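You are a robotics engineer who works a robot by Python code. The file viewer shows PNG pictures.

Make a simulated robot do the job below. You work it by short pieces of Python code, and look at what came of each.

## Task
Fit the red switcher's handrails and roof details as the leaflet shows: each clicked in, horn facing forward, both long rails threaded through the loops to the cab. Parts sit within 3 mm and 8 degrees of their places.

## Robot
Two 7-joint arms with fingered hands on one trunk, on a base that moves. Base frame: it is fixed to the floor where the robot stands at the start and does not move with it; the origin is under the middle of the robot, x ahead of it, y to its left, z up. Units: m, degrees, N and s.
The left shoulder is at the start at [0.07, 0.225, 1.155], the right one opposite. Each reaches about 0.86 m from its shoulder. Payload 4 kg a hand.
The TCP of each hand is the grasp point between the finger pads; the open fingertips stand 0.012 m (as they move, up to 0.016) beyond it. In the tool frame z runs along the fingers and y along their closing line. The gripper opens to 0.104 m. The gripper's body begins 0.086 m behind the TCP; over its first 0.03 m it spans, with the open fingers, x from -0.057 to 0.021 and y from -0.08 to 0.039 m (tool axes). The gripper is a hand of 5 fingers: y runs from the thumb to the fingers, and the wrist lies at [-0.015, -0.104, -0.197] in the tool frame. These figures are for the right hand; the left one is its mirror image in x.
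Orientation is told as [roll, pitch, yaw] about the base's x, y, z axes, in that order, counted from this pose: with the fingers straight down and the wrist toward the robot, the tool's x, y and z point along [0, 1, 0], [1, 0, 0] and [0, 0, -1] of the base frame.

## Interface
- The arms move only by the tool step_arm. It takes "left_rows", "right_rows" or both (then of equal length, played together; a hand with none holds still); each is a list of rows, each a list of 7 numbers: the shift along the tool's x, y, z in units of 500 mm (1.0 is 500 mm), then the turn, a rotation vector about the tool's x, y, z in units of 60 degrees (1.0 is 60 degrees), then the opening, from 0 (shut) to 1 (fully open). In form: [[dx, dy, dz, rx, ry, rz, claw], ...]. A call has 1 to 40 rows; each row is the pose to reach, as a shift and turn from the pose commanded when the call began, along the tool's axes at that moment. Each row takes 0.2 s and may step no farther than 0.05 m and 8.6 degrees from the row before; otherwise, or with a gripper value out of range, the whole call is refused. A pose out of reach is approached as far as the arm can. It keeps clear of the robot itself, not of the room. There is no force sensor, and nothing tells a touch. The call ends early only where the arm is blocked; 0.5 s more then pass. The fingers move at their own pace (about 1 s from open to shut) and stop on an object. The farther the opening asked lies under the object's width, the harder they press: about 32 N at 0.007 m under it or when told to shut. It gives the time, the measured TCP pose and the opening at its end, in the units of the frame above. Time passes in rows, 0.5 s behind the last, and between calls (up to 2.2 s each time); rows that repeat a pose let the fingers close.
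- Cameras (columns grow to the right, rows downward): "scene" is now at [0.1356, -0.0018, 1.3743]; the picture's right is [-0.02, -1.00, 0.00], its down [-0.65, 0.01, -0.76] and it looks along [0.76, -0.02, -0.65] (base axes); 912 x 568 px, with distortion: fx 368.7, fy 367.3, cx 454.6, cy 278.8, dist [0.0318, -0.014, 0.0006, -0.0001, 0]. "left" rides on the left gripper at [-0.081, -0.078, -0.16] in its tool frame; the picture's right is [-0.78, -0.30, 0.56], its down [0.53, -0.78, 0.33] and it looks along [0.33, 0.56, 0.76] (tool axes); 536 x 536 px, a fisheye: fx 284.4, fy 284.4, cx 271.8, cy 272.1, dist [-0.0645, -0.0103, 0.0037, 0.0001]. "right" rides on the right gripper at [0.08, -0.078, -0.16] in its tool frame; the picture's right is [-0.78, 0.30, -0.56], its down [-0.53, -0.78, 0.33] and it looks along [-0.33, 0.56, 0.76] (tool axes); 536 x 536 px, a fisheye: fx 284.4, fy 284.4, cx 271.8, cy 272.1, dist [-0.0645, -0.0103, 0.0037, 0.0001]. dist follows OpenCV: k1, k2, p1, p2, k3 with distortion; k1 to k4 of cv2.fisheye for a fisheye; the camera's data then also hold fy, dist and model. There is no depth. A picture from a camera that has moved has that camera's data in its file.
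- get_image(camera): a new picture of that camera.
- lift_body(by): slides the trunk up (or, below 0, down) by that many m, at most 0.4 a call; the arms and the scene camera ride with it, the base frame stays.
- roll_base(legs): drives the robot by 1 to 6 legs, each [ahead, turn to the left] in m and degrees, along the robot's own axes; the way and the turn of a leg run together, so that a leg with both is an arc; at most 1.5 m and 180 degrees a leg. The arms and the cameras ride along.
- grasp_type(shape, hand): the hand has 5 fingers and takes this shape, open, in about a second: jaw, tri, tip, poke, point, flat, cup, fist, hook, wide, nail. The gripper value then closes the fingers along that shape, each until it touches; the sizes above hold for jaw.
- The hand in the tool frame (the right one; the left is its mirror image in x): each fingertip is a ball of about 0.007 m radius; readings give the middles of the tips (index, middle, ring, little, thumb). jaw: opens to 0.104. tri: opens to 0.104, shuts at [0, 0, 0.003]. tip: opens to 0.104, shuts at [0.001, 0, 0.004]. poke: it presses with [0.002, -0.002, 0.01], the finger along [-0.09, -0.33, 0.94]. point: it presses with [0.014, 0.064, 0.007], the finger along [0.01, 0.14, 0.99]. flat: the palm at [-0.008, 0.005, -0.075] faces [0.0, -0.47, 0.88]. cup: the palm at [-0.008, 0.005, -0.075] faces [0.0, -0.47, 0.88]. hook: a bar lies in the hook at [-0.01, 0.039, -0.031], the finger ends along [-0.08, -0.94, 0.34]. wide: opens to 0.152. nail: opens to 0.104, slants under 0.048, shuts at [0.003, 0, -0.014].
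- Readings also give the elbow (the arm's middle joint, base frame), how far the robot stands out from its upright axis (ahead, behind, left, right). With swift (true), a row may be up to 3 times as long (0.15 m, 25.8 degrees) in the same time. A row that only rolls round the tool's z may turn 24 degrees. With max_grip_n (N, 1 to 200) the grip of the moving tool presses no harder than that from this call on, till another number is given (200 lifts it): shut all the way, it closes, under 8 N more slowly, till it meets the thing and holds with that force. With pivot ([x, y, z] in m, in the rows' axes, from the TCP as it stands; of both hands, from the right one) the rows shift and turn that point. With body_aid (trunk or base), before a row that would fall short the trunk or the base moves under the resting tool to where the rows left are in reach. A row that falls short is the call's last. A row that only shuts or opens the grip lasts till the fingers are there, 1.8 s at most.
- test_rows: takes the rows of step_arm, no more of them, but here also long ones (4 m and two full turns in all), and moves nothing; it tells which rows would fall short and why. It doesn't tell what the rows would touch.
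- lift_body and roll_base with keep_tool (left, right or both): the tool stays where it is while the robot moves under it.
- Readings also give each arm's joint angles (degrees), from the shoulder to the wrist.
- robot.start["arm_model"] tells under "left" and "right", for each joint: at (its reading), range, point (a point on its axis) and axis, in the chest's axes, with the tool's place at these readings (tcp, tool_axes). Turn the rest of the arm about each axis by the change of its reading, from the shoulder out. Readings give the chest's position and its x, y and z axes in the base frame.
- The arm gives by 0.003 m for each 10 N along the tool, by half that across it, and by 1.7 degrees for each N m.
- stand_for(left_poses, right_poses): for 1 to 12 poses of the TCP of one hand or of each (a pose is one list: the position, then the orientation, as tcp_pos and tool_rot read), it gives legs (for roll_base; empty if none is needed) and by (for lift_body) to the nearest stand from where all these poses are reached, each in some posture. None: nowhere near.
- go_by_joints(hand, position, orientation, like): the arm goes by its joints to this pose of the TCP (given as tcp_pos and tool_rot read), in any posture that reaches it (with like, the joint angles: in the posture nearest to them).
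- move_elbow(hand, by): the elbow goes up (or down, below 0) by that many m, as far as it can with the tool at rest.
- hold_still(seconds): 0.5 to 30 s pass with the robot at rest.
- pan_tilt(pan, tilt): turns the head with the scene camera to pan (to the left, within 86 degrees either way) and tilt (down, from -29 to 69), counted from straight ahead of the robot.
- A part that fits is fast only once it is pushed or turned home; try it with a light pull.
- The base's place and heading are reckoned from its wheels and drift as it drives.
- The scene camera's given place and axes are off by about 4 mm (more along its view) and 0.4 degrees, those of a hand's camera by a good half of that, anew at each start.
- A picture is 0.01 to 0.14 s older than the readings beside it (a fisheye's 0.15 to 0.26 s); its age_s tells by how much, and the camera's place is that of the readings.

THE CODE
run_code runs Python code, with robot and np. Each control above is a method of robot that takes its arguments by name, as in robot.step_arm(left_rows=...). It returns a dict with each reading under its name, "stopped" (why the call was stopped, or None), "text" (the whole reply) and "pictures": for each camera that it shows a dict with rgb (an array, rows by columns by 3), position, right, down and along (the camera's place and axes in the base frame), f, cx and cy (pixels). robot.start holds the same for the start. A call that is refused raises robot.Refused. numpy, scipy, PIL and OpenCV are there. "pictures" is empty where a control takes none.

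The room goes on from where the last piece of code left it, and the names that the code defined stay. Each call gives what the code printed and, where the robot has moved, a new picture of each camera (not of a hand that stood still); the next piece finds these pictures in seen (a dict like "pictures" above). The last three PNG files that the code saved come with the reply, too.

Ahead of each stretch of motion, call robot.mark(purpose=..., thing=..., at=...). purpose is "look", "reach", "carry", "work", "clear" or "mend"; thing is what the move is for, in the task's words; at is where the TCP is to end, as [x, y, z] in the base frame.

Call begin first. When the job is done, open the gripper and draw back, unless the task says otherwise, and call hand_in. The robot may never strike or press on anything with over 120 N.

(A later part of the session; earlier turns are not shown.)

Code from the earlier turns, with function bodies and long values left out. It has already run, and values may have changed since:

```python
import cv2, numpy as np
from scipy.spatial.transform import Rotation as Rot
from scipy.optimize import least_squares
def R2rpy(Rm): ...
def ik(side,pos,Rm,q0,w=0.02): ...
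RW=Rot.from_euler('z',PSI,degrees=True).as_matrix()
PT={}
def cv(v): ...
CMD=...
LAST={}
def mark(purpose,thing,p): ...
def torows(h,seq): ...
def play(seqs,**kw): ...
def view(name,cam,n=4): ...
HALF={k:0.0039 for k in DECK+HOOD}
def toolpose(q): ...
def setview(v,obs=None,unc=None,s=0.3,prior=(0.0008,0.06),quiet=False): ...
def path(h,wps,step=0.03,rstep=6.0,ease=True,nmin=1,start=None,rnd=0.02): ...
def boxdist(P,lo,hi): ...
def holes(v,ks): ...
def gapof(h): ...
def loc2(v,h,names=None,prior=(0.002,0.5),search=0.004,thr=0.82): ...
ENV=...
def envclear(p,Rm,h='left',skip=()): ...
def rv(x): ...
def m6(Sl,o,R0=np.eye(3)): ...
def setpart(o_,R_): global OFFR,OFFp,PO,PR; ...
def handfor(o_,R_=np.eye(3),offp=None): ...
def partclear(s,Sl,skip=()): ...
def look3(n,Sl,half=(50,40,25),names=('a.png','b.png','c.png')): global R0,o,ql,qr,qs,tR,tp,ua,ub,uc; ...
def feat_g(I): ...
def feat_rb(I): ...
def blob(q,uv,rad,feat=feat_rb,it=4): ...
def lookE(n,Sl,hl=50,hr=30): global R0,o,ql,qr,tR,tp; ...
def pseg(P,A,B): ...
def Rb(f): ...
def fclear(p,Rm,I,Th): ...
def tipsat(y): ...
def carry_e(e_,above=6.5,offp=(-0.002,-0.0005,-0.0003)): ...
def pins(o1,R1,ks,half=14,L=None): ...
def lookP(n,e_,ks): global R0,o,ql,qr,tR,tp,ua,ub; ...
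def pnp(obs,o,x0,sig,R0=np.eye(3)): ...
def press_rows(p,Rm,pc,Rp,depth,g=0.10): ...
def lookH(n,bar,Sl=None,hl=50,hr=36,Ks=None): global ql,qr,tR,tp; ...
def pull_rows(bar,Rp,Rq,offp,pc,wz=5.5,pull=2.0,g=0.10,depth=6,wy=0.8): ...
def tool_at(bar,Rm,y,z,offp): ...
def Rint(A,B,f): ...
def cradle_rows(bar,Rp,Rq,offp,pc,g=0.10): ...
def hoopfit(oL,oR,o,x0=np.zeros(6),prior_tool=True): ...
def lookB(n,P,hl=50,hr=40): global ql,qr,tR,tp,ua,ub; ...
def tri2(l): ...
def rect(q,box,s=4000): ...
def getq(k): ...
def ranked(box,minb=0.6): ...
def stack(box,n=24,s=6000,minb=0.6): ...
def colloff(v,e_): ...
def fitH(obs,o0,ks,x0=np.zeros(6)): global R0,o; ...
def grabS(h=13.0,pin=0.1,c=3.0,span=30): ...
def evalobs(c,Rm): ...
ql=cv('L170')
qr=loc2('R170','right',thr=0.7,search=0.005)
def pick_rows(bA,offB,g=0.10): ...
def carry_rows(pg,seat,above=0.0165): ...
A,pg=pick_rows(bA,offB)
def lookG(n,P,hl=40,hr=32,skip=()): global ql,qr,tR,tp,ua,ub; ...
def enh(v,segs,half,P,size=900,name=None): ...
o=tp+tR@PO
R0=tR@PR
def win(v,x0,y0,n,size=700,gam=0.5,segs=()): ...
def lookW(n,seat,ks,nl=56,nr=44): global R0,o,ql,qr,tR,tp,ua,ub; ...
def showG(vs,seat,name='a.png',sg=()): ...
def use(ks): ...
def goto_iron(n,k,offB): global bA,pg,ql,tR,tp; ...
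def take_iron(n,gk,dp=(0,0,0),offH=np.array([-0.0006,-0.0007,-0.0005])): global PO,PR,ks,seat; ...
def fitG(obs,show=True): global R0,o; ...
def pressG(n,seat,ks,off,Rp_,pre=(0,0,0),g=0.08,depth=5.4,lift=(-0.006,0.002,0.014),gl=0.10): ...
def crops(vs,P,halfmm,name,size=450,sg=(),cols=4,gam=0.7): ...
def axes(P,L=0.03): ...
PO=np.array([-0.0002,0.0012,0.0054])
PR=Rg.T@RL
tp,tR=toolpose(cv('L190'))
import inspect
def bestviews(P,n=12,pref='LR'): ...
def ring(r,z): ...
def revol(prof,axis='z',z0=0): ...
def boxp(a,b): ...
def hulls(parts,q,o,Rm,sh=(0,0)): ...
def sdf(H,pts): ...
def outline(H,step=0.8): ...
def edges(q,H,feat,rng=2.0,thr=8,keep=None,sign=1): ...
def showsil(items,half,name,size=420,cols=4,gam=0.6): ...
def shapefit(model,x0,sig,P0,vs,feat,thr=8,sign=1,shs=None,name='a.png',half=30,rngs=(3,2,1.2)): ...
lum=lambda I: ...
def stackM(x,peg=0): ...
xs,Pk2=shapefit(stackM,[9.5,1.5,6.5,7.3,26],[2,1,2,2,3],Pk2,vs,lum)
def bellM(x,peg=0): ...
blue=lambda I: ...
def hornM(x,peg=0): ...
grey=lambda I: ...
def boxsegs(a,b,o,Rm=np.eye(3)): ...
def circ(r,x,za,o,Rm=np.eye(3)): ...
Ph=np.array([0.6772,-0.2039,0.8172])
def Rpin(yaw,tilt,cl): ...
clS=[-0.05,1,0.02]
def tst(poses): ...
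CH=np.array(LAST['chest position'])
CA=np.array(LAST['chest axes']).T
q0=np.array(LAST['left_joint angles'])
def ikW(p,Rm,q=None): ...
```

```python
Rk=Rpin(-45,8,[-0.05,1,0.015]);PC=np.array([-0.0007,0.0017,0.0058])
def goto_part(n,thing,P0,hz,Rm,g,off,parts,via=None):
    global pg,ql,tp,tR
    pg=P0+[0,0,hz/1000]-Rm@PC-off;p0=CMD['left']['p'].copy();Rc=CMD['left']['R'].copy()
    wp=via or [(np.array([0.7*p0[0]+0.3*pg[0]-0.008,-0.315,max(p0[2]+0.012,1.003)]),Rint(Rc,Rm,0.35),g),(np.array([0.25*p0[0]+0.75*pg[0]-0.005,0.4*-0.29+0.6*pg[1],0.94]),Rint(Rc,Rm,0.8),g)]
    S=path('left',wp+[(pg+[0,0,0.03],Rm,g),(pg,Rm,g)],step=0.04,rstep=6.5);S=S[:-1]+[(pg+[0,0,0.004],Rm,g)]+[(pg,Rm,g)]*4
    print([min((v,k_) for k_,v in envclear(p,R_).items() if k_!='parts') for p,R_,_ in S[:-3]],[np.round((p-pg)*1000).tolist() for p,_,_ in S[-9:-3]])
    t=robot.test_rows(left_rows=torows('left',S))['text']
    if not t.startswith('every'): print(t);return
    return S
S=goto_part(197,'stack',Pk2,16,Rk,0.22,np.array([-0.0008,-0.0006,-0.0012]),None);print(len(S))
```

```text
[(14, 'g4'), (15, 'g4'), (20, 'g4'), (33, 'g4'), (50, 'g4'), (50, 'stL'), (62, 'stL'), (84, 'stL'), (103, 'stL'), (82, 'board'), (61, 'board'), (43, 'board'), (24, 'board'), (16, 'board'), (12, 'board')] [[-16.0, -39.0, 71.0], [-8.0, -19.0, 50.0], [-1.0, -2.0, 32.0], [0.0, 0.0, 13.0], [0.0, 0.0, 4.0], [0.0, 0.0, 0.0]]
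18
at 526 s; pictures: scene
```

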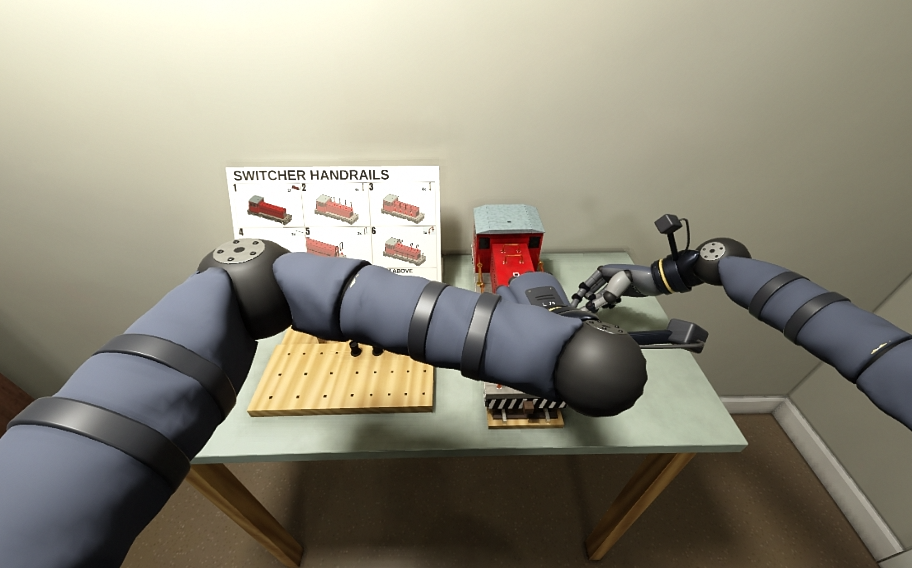

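```python
i=len(S)-6;print(np.round((S[i][0]-pg)*1000));S=S[:i]+[(pg+[0,0,0.021],Rk,0.22),(pg+[0,0,0.011],Rk,0.22)]+S[i+1:]
mark('reach','stack',pg);play({'left':S});print(LAST['left_fingertips'])
BH=['h00','h01','h02','h03','h10','h11','h12','h13','p2a','p2b','hA1a','hA1b','hA2a','hA2b','hA3a','hA3b','hA4a','hA4b']
view('L197','left',6);holes('L197',BH)
```

```text
[ 0.  0. 13.]
left cmd [ 673.5 -122.1  840.2] [  7.9  -1.2 -42.3] err [-0.7  1.7 -1.1] [-0.13 -0.22 -0.01] w 0.0252 t 529.6
[[0.0004, 0.0182, 0.0038], [0.0096, -0.004, -0.0469], [0.0255, -0.0072, -0.0554], [0.0354, -0.0087, -0.0621], [-0.0002, -0.0201, 0.0032]]
h00 None h01 [0.36 1.47] h02 [0.67 1.63] h03 [1.28 1.87] h10 [-0.01  1.  ] h11 [0.23 1.22] h12 [0.23 1.27] h13 [0.32 0.65] p2a [0.04 1.17] p2b [0.2  1.05] hA1a [0.74 1.81] hA1b [0.89 1.58] hA2a [1.08 1.02] hA2b [1.26 0.7 ] hA3a [0.32 1.1 ] hA3b [0.45 1.19] hA4a [0.56 1.06] hA4b [0.58 0.7 ]
at 530 s; pictures: scene, left
```

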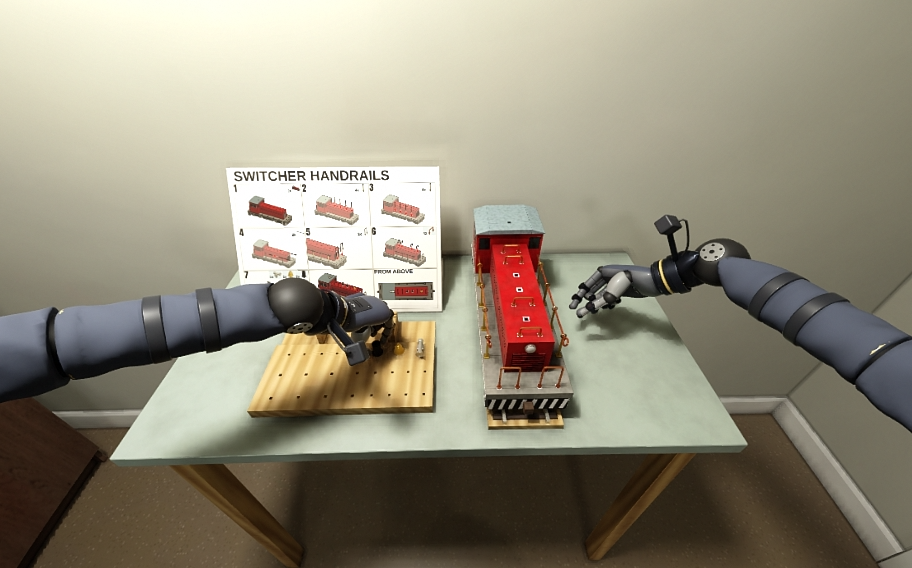

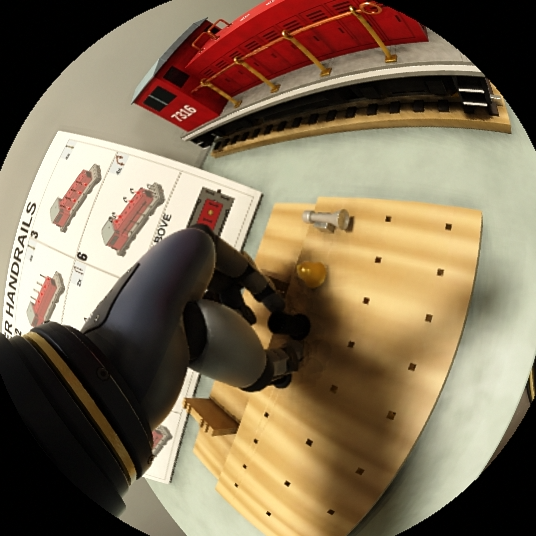

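```python
def fingers(tp,tR,tips=None):
    T=np.array(tips or LAST['left_fingertips'])+[0,0.00175,0.00205];return [tp+tR@T[0],tp+tR@T[4]]
def ballp(r): 
    u=np.linspace(0,np.pi,9)[:,None];v=np.linspace(0,2*np.pi,16)[None];return r*np.c_[(np.sin(u)*np.cos(v)).ravel(),(np.sin(u)*np.sin(v)).ravel(),(np.cos(u)+0*v).ravel()]
def lookPart(v,P0,hz,M,half=44):
    global ql,tp,tR
    setview(v,prior=(0.002,0.3));ql=cv(v);tp,tR=toolpose(ql);F=fingers(tp,tR)
    print('tool-cmd',((tp-CMD['left']['p'])*1000).round(1),'part in tool',(tR.T@(P0+[0,0,hz/1000]-tp)*1000).round(1),'tips rel part',[((f-P0)*1000).round(1).tolist() for f in F])
    H=hulls(M,ql,P0,np.eye(3));H2=H+hulls([ballp(6.3)],ql,F[0],np.eye(3))+hulls([ballp(7.5)],ql,F[1],np.eye(3))
    showsil([(v,H,[]),(v,H2,[])],half,'a.png',size=800,cols=2,gam=0.45)
lookPart('L197',Pk2,16,stackM(xs))
```

```text
L197 n 17 rms 0.24 [-0.09  0.02  0.04] [ 1.1 -1.  -0.5]
tool-cmd [-0.7  0.3 -1. ] part in tool [-1.4  2.2  6. ] tips rel part [[14.3, -10.6, 16.8], [-14.5, 14.7, 16.4]]
at 530 s; pictures: a.png
```

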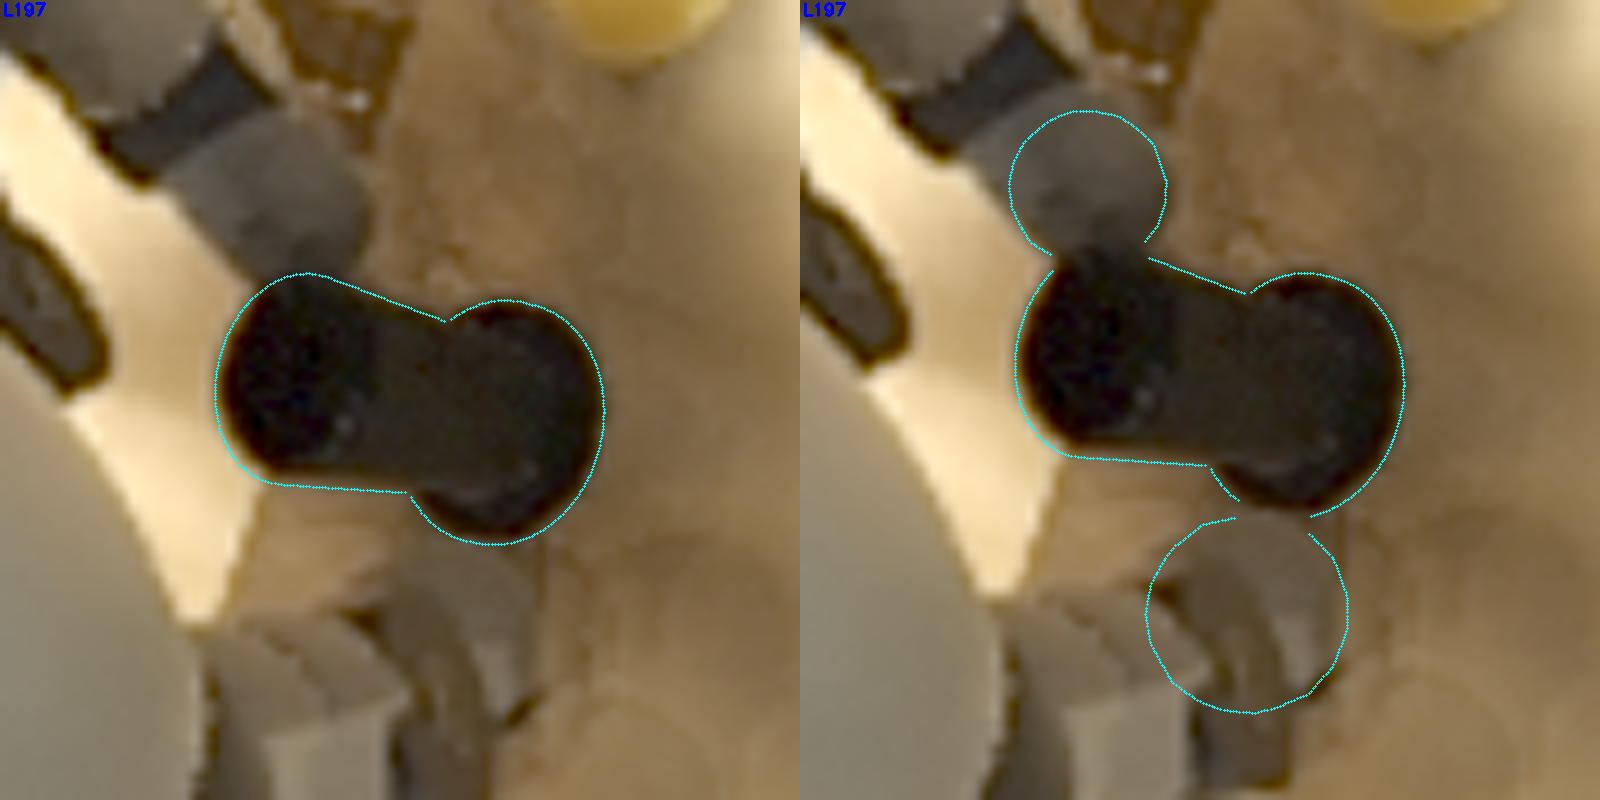

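```python
def posefit(M,o0,Rp0,views,sig=(1.5,1.5,1.5,3,3,3),rngs=(2.5,1.5,1.0),half=32,name='a.png',size=800):
    x=np.zeros(6);P=lambda x:(o0+x[:3]/1000,rv(x[3:])@Rp0)
    for rng in rngs:
        Es=[edges(cv(v),hulls(M,cv(v),*P(x)),feat,rng,thr,keep=keep,sign=sg_) for v,feat,thr,keep,sg_ in views];qs=[cv(w[0]) for w in views]
        f=lambda y:np.r_[np.concatenate([sdf(hulls(M,q,*P(y-10)),E)/0.7 for q,E in zip(qs,Es) if len(E)]),(y-10)/np.array(sig)]
        r_=least_squares(f,x+10,diff_step=3e-3,loss='cauchy',f_scale=1,max_nfev=10);x=r_.x-10
    print('fit',x.round(2),'sd',np.sqrt(np.diag(np.linalg.inv(r_.jac.T@r_.jac))).round(2),'n',[len(E) for E in Es])
    showsil([(w[0],hulls(M,q,*P(x)),E) for w,q,E in zip(views,qs,Es)],half,name,size=size,cols=len(views),gam=0.5);return P(x)
def pinch_part(n,thing,P0,dp,F,gmin,gmax):
    global PO,PR,tp,tR,ql
    Rm=CMD['left']['R'].copy();p=CMD['left']['p']+np.array(dp);g0=CMD['left']['g'];mark('reach',thing,p);play({'left':[(p,Rm,g0),(p,Rm,0),(p,Rm,0),(p,Rm,0),(p,Rm,0)]},max_grip_n=F);g_=gapof('left');print('gap',g_,LAST['left_fingertips'])
    view('L%d'%n,'left',6);holes('L%d'%n,BH[1:]);setview('L%d'%n,prior=(0.002,0.3));ql=cv('L%d'%n);tp,tR=toolpose(ql);PO=tR.T@(P0-tp);PR=tR.T.copy();print('tool-cmd',((tp-p)*1000).round(1),'base in tool',(PO*1000).round(1))
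    return gmin<g_<gmax
def carry_part(thing,hole,h,F,offH,zc=1.02,Rm=None):
    p=CMD['left']['p'].copy();R0_=CMD['left']['R'].copy();Rm=R0_ if Rm is None else Rm
    T=(hole+[0,0,h/1000]-Rm@PO-offH,Rm,0);A=[(p+[0,0,z/1000],R0_,0) for z in(2,6,12,22,38)]
    m1=np.array([0.75*p[0]+0.25*T[0][0],p[1]+0.3*(-0.30-p[1]),0.955]);m2=np.array([0.3*p[0]+0.7*T[0][0]-0.005,-0.305,zc])
    B=A+path('left',[(m1,Rint(R0_,Rm,0.4),0),(m2,Rint(R0_,Rm,0.8),0),(T[0]+[-0.003,0.010,0.018],Rm,0),T],step=0.04,start=A[-1])
    B=B[:-1]+[(T[0]+[0,0,0.004],Rm,0)]+[T]*4
    print([(min(v for k_,v in envclear(p_,R_).items() if k_!='parts'),round(min(boxdist((p_+R_@PO-[0,0,0.010])[None],*b).min() for b in ENV.values())*1000)) for p_,R_,g in B[4:-3]])
    t=robot.test_rows(left_rows=torows('left',B))['text']
    if not t.startswith('every'): print(t);return
    mark('carry',thing,T[0]);play({'left':B},max_grip_n=F);print('gap',gapof('left'),LAST['left_fingertips'])
def lookHood(n,nm):
    global ql,qr,tp,tR,o,R0
    ql=loc2('L%d'%n,'left',names=nm,thr=0.75,search=0.004);qr=loc2('R%d'%n,'right',names=nm,thr=0.75,search=0.004);tp,tR=toolpose(ql);print('tool-cmd',((tp-CMD['left']['p'])*1000).round(1));o=tp+tR@PO;R0=tR@PR
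if pinch_part(198,'stack',Pk2,Rk@[-0.001,0.0008,0],8,0.025,0.032):
    showsil([('L198',hulls(stackM(xs),ql,Pk2,np.eye(3)),[])],44,'c.png',size=700,cols=1,gam=0.45)
    carry_part('stack',PT['st1'],16,8,np.array([-0.0003,-0.0003,-0.0005]));lookHood(199,['st1','st2','bell'])
    print(((o-PT['st1'])*1000).round(1));showsil([(v,hulls(stackM(xs,7),cv(v),o,R0),[]) for v in('L199','R199')],44,'a.png',size=800,cols=2,gam=0.5)
```

```text
left cmd [ 673.4 -123.4  840.1] [  7.9  -1.2 -42.3] err [ 1.2  0.3 -1.1] [-0.13 -0.22 -0.01] w 0.013 t 531.5
gap 0.026396590688950724 [[-0.0003, 0.0128, 0.0039], [0.0079, -0.0043, -0.0538], [0.0238, -0.0073, -0.0627], [0.0356, -0.007, -0.0672], [0.0002, -0.0135, 0.0017]]
h01 [0.38 1.38] h02 [0.54 1.86] h03 [0.65 2.54] h10 [0.35 1.12] h11 [0.41 1.45] h12 [0.27 1.64] h13 [-0.02  1.54] p2a [0.28 1.49] p2b [0.35 1.7 ] hA1a [0.01 2.62] hA1b [0.13 2.64] hA2a [0.22 2.24] hA2b [0.53 2.04] hA3a [0.09 2.26] hA3b [-0.03  2.34] hA4a [0.06 2.34] hA4b [0.06 2.  ] 
L198 n 17 rms 0.21 [-0.05  0.02  0.14] [ 0.7 -1.7  0.2]
tool-cmd [-0.4 -0.  -0.6] base in tool [-2.7  0.6 22.1]
[(49, 0), (60, 10), (77, 27), (99, 49), (114, 75), (95, 91), (77, 76), (67, 54), (67, 53), (54, 34), (45, 27), (35, 17), (29, 10), (27, 6)]
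left cmd [ 732.9 -377.8  989.9] [  7.9  -1.2 -42.3] err [ 0.7 -0.2 -0.8] [-0.14 -0.08 -0.02] w 0.0142 t 535.8
gap 0.024468142553124052 [[-0.001, 0.0108, 0.0043], [0.0079, -0.0038, -0.0549], [0.0255, -0.0047, -0.0619], [0.0356, -0.007, -0.0672], [0.0002, -0.0135, 0.0017]]
L199 n 2 rms 0.01 [ 0.05 -0.02  0.17] [0.  0.4 0.5]
R199 n 3 rms 0.03 [-0.1   0.2  -0.04] [-0.6 -0.6 -0.7]
tool-cmd [-0.7  1.  -0.1]
[-0.3  1.2 16.4]
at 536 s; pictures: scene, left, c.png, a.png
```

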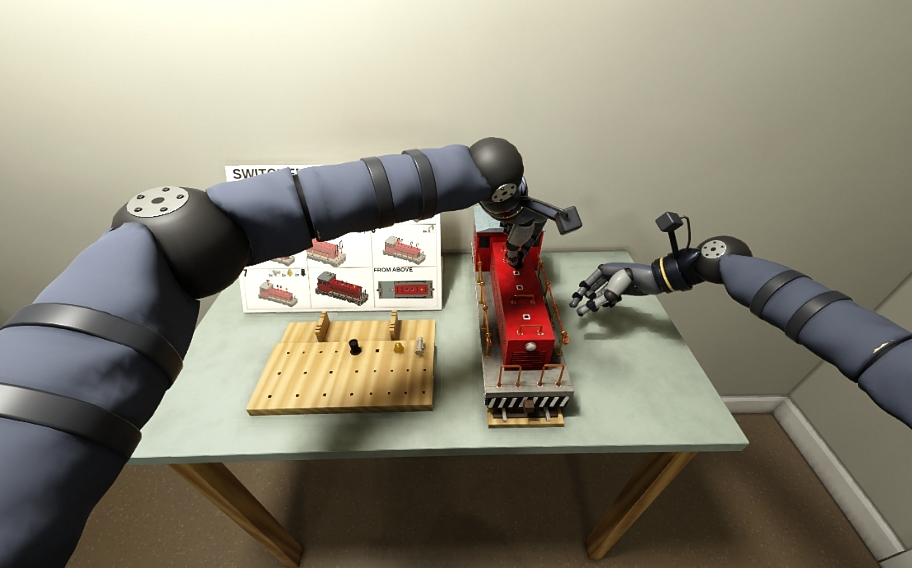

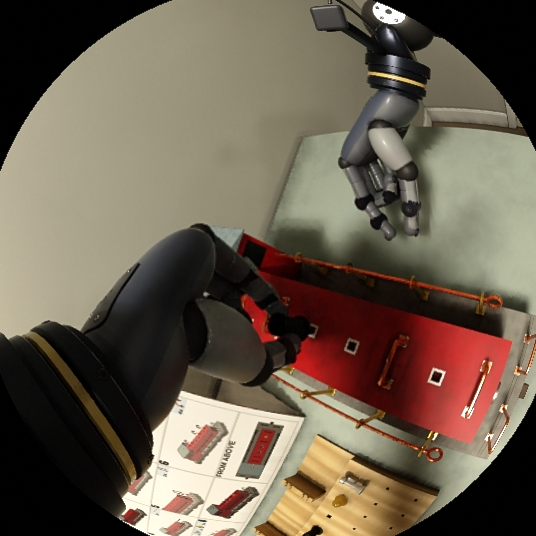

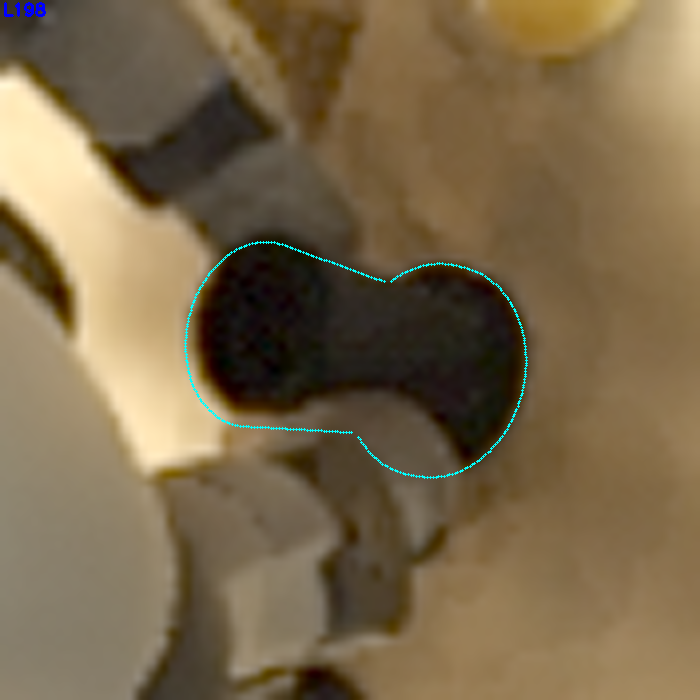

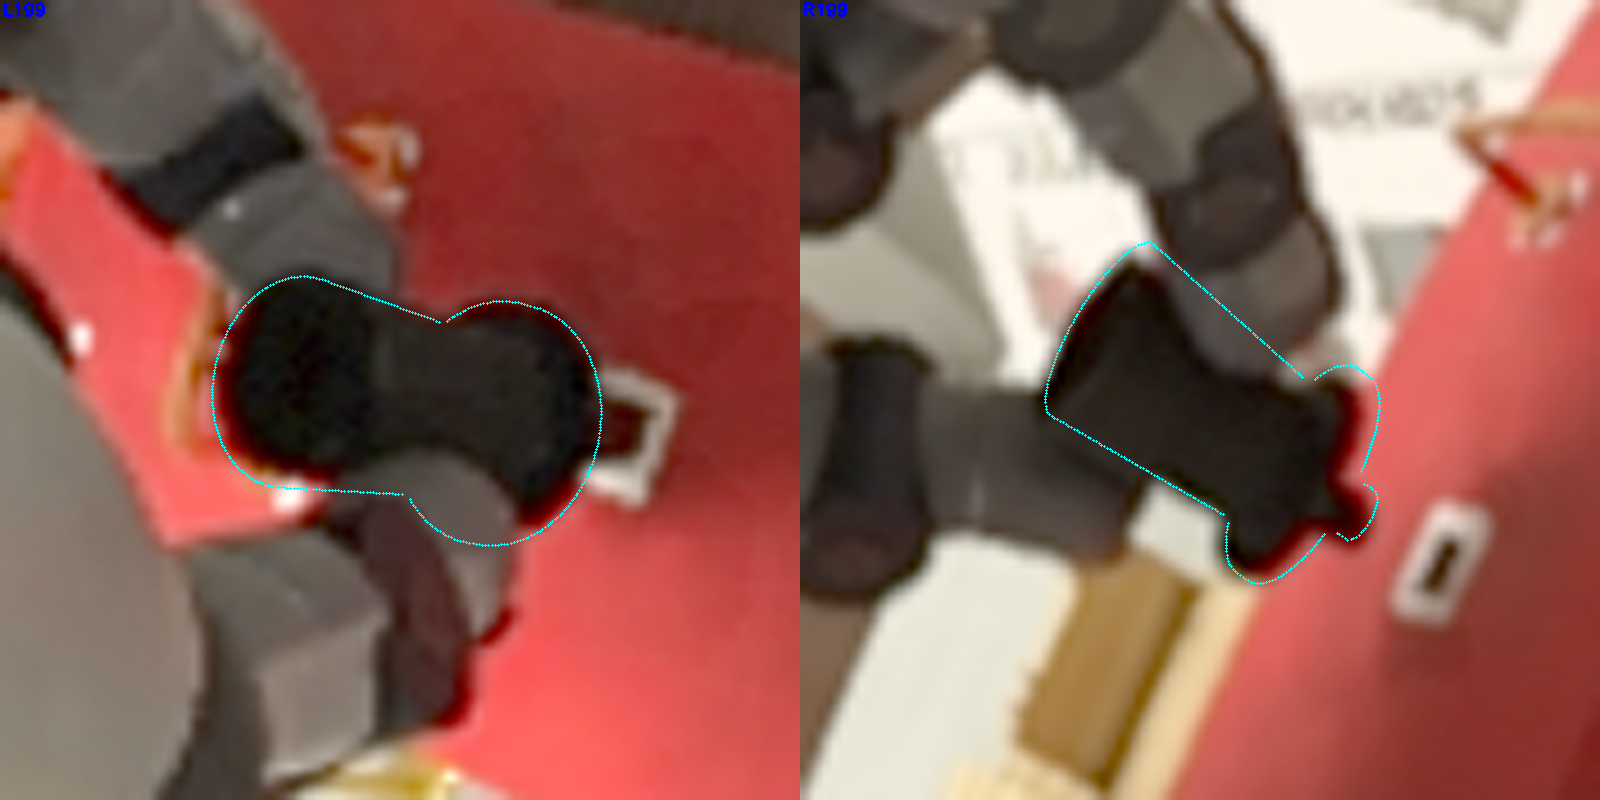

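```python
print(HALF['st1'],HALF['bell'])
lg=lambda I:60*np.log(I.max(2)+25)
def sqs(k,h): 
    c=[PT[k]+[a*h,b*h,0] for a,b in((1,1),(1,-1),(-1,-1),(-1,1),(1,1))];return [(a,b,0) for a,b in zip(c,c[1:])]
def rep(k,o,R0,L=7): print('base',((o-PT[k])*1000).round(2),'peg tip',((o+R0@[0,0,-L/1000]-PT[k])*1000).round(2),'rot',np.degrees(Rot.from_matrix(R0).as_rotvec()).round(1))
def showhole(vs,k,name,hm=14,h=None,sg=()):
    h=h or HALF[k];crops(vs,PT[k]+[0,0,0.004],hm,name,size=700,sg=sqs(k,h[0] if np.ndim(h) else h)+list(sg),cols=len(vs),gam=0.5)
o,R0=posefit(stackM(xs,7),o,R0,[('L199',lg,12,None,1),('R199',lg,12,None,1)],half=36);rep('st1',o,R0)
showhole(['L199','R199'],'st1','b.png')
```

```text
0.005 0.005
fit [ 0.17 -0.03  0.08  2.14 -1.95  0.29] sd [0.17 0.13 0.14 0.42 0.7  2.95] n [112, 52]
base [-0.11  1.19 16.46] peg tip [0.13 1.45 9.47] rot [ 2.1 -1.9  0.3]
at 536 s; pictures: a.png, b.png
```

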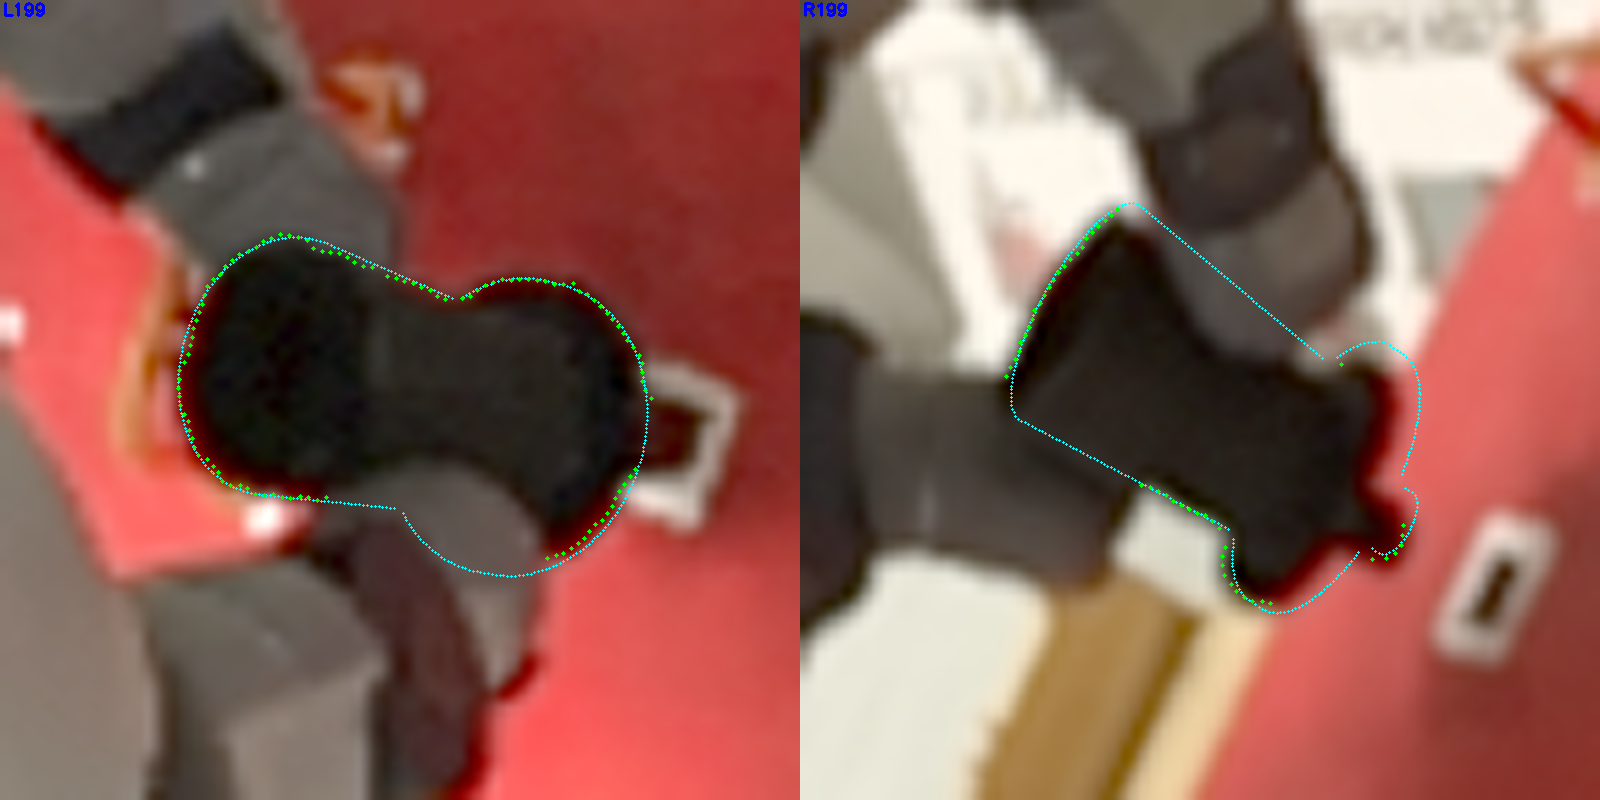

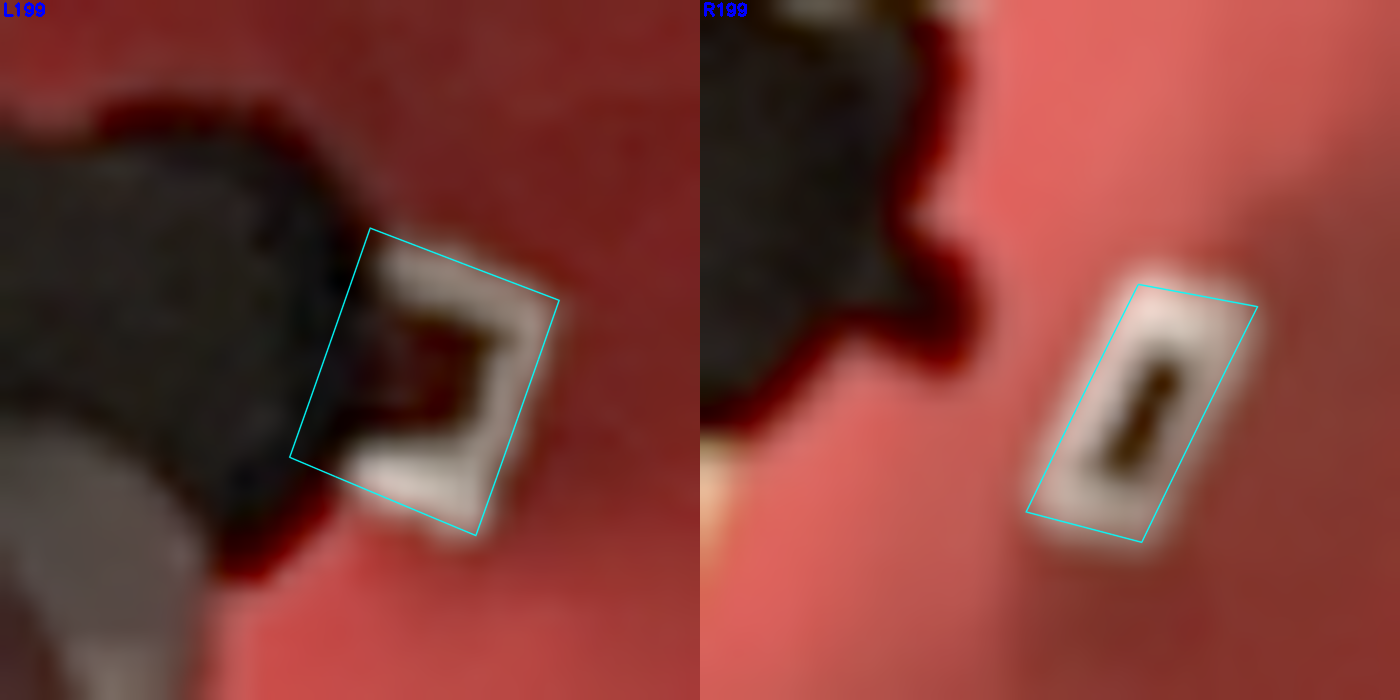

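```python
mx=lambda I:I.max(2)
o,R0=posefit(stackM(xs,8),o,R0,[('L199',mx,10,None,1),('R199',mx,10,None,1)],half=36,rngs=(3.5,2.5,1.5,1.2),sig=(3,3,3,8,8,3));rep('st1',o,R0,8)
```

```text
fit [-1.05 -0.47  1.15 -1.34  0.75 -1.13] sd [0.11 0.13 0.12 0.43 0.51 3.46] n [100, 110]
base [-1.16  0.72 17.62] peg tip [-0.99  0.83  9.62] rot [ 0.8 -1.2 -0.8]
at 536 s; pictures: a.png
```

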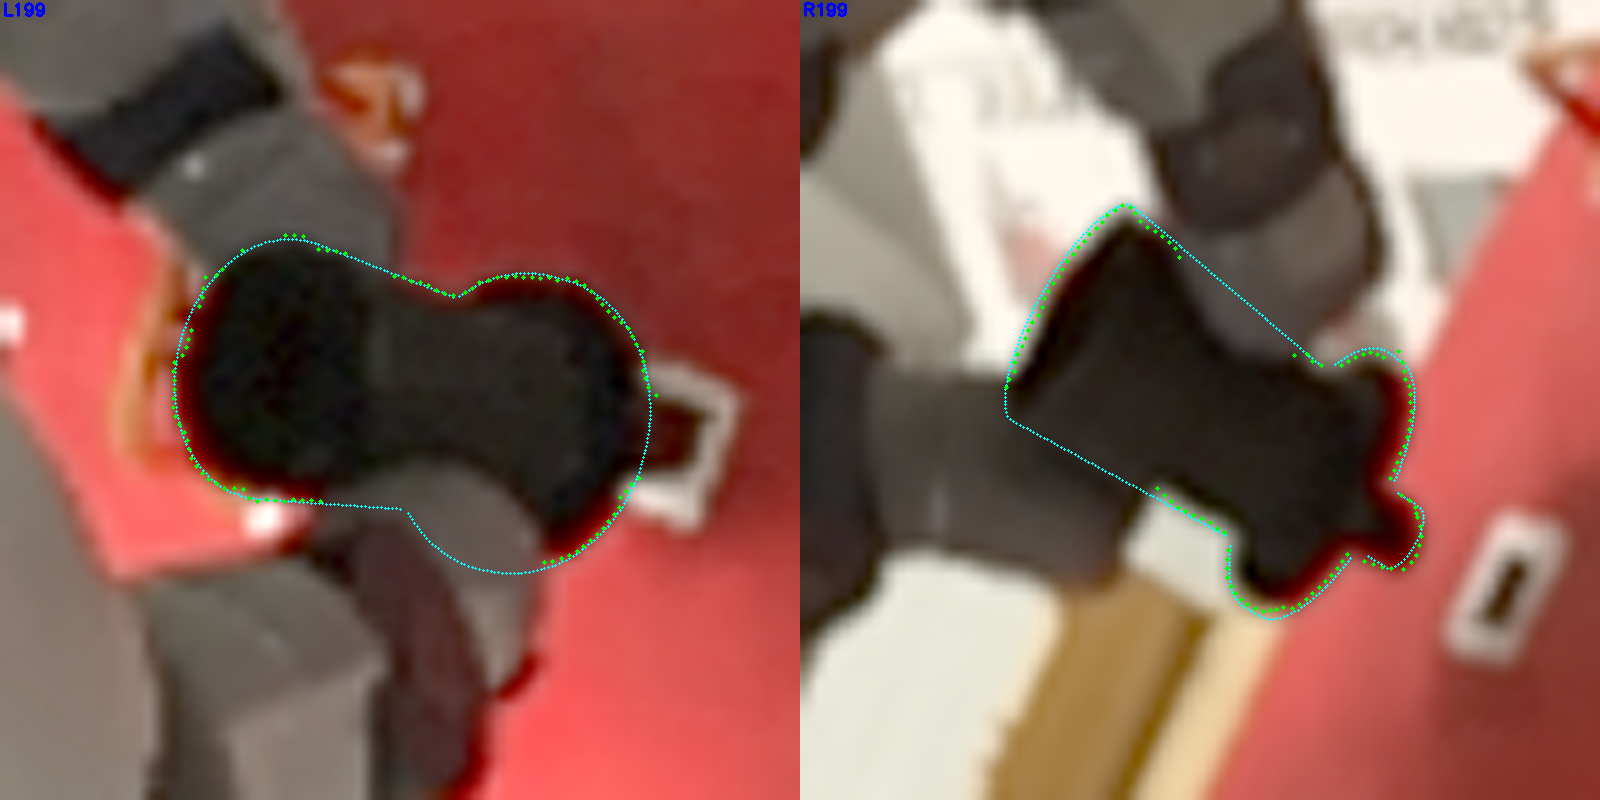

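```python
HAND='left';setpart(o,R0)
def nudge(d,thing,purpose='carry',F=8,fr=(0.5,0.85),hold=4):
    p0=CMD['left']['p'].copy();Rm=CMD['left']['R'].copy();d=np.array(d,float)/1000
    S=[(p0+d*[min(1,2*f),min(1,2*f),f],Rm,0) for f in fr]+[(p0+d,Rm,0)]*hold
    mark(purpose,thing,p0+d);return play({'left':S},max_grip_n=F)
nudge([1.0,-0.8,-7.8],'stack');lookHood(200,['st2','bell'])
o,R0=posefit(stackM(xs,8),o,R0,[('L200',mx,10,None,1),('R200',mx,10,None,1)],half=36,rngs=(2.5,1.5,1.2),sig=(2,2,2,2,2,2));rep('st1',o,R0,8);showhole(['L200','R200'],'st1','b.png')
```

```text
left cmd [ 733.9 -378.6  982.1] [  7.9  -1.2 -42.3] err [ 0.3 -0.4 -0.7] [-0.14 -0.08 -0.02] w 0.0142 t 537.1
L200 n 2 rms 0.01 [ 0.06  0.16 -0.07] [ 0.1 -0.5 -1.4]
R200 n 2 rms 0.0 [-0.14  0.19 -0.08] [-0.3 -0.4 -0.9]
tool-cmd [0.4 0.5 0.1]
fit [-0.26 -0.02  0.06  0.1   0.55 -0.33] sd [0.13 0.14 0.12 0.45 0.5  2.04] n [96, 104]
base [ 0.55 -0.64 10.13] peg tip [ 0.63 -0.55  2.13] rot [ 0.7 -0.5 -1.2]
at 537 s; pictures: scene, left, a.png, b.png
```

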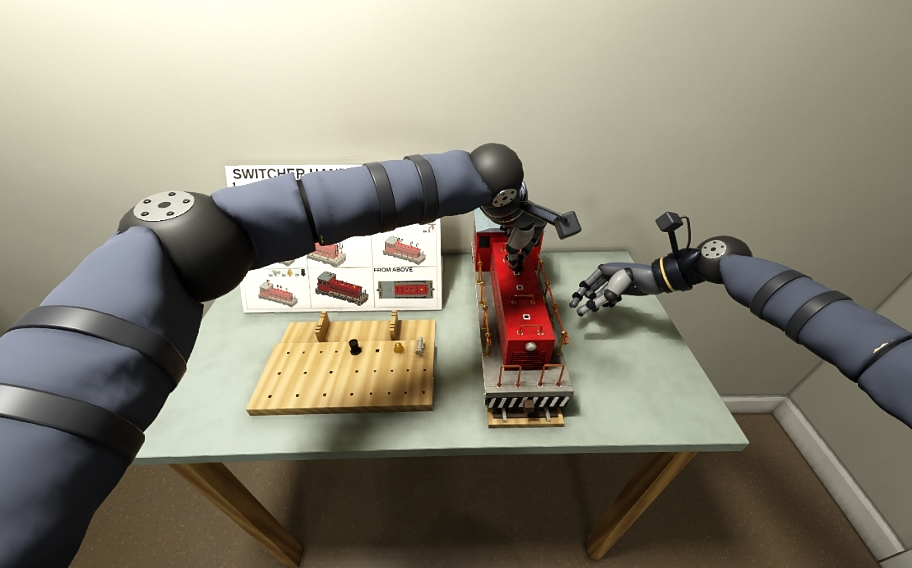

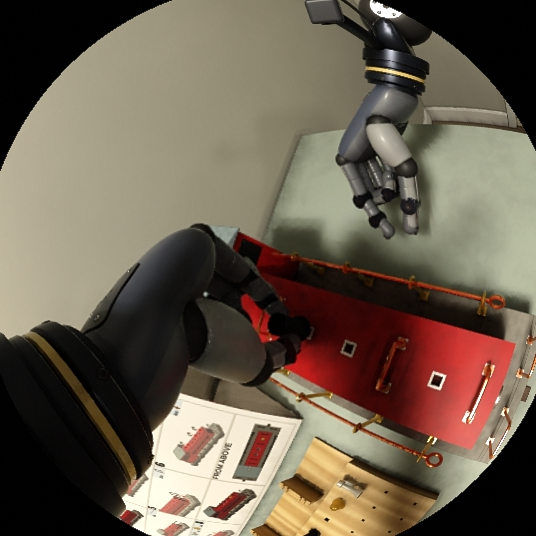

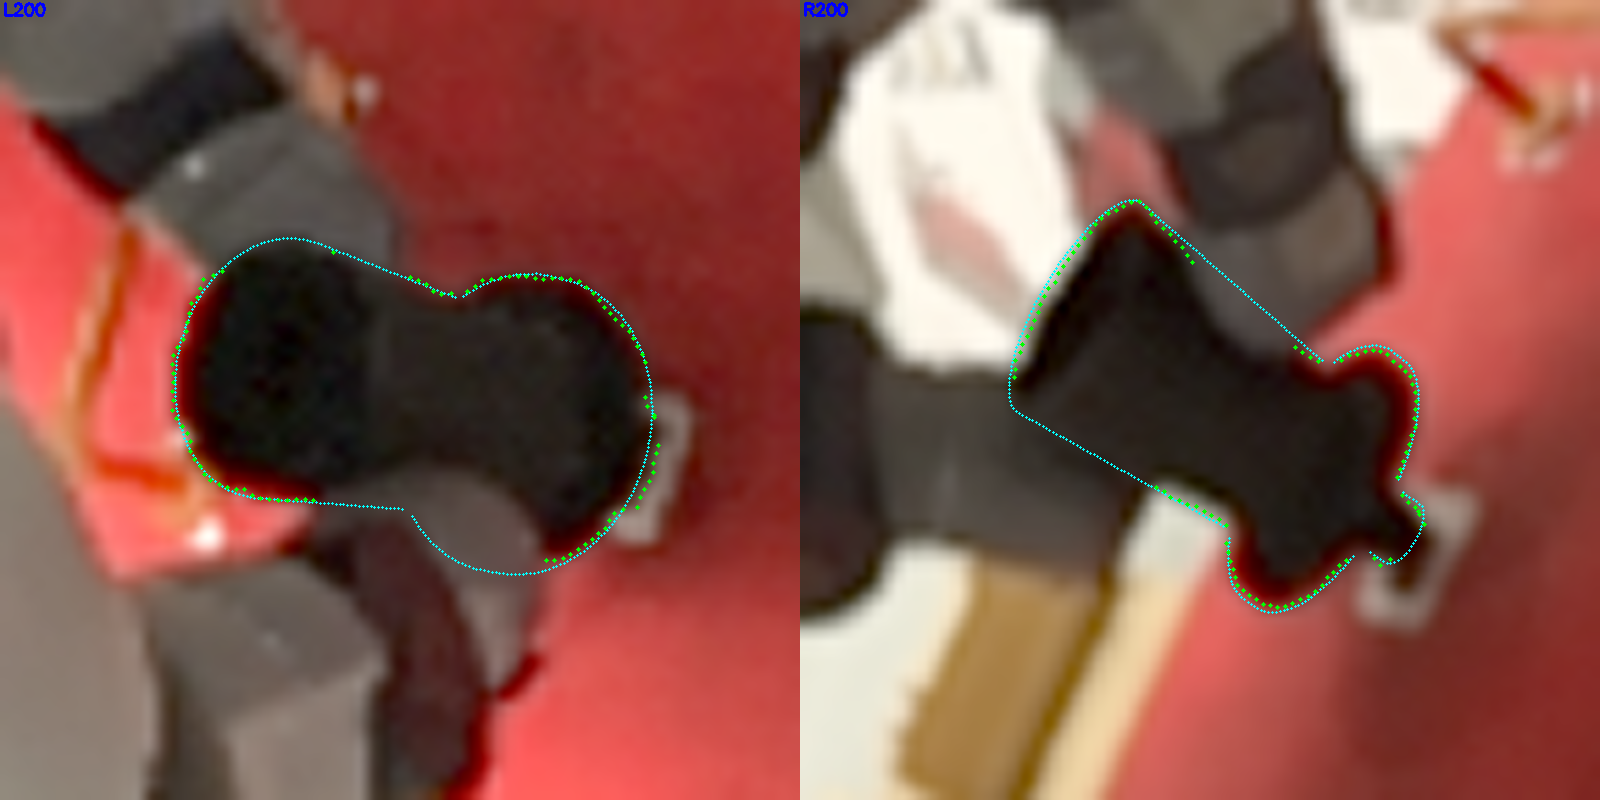

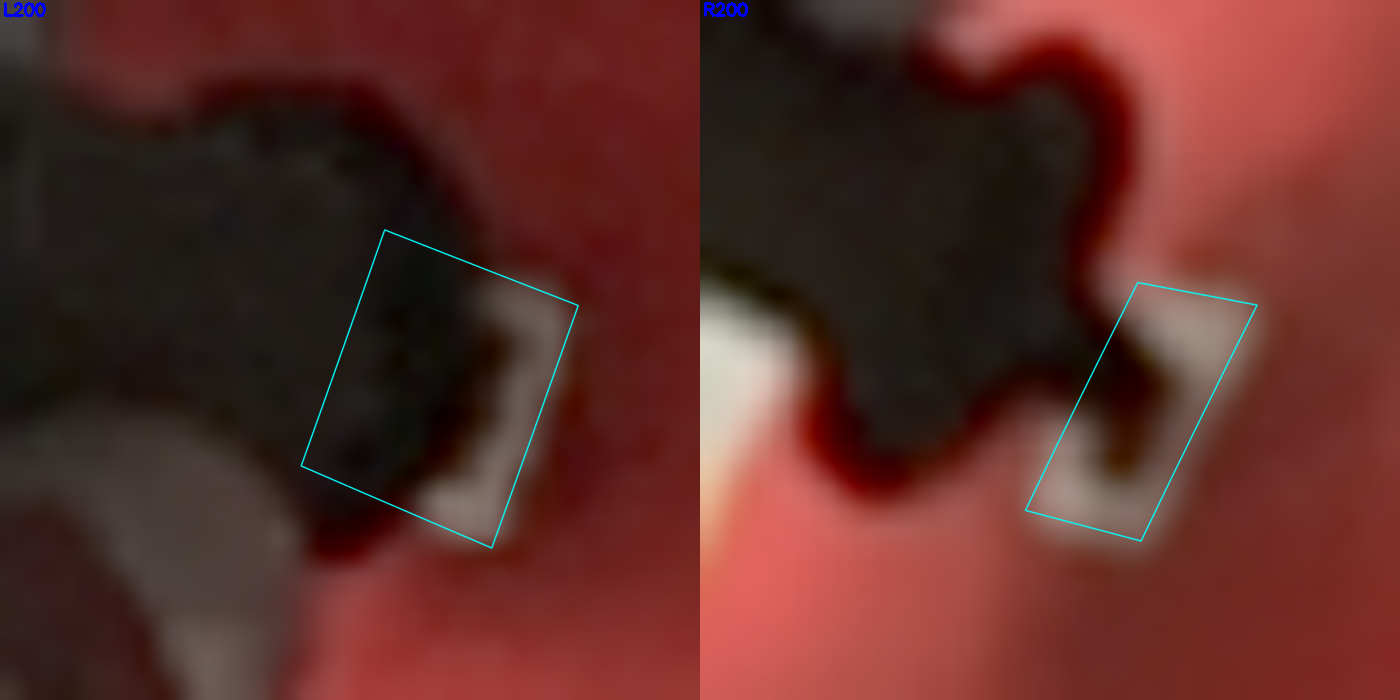

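```python
setpart(o,R0);nudge([-0.55,0.45,-6.6],'stack',fr=(0.2,0.4,0.7));lookHood(201,['st2','bell'])
o,R0=posefit(stackM(xs),o,R0,[('L201',mx,10,None,1),('R201',mx,10,None,1)],half=36,rngs=(3,1.5,1.2),sig=(2,2,2,4,4,2));rep('st1',o,R0,8)
```

```text
left cmd [ 733.4 -378.2  975.5] [  7.9  -1.2 -42.3] err [-0.4 -0.3 -1.9] [-0.14 -0.08 -0.02] w 0.0142 t 538.6
L201 n 2 rms 0.0 [ 0.05 -0.13 -0.03] [ 0.5 -0.2  0.4]
R201 n 2 rms 0.0 [-0.14  0.19 -0.09] [-0.3 -0.4 -0.9]
tool-cmd [ 0.4  0.5 -0.8]
fit [-0.1   0.1  -0.3   0.06  1.2  -0.39] sd [0.15 0.22 0.15 0.58 0.69 2.09] n [53, 75]
base [-0.05 -0.07  2.3 ] peg tip [-0.13  0.04 -5.7 ] rot [ 0.8  0.6 -1.6]
at 539 s; pictures: scene, left, a.png
```

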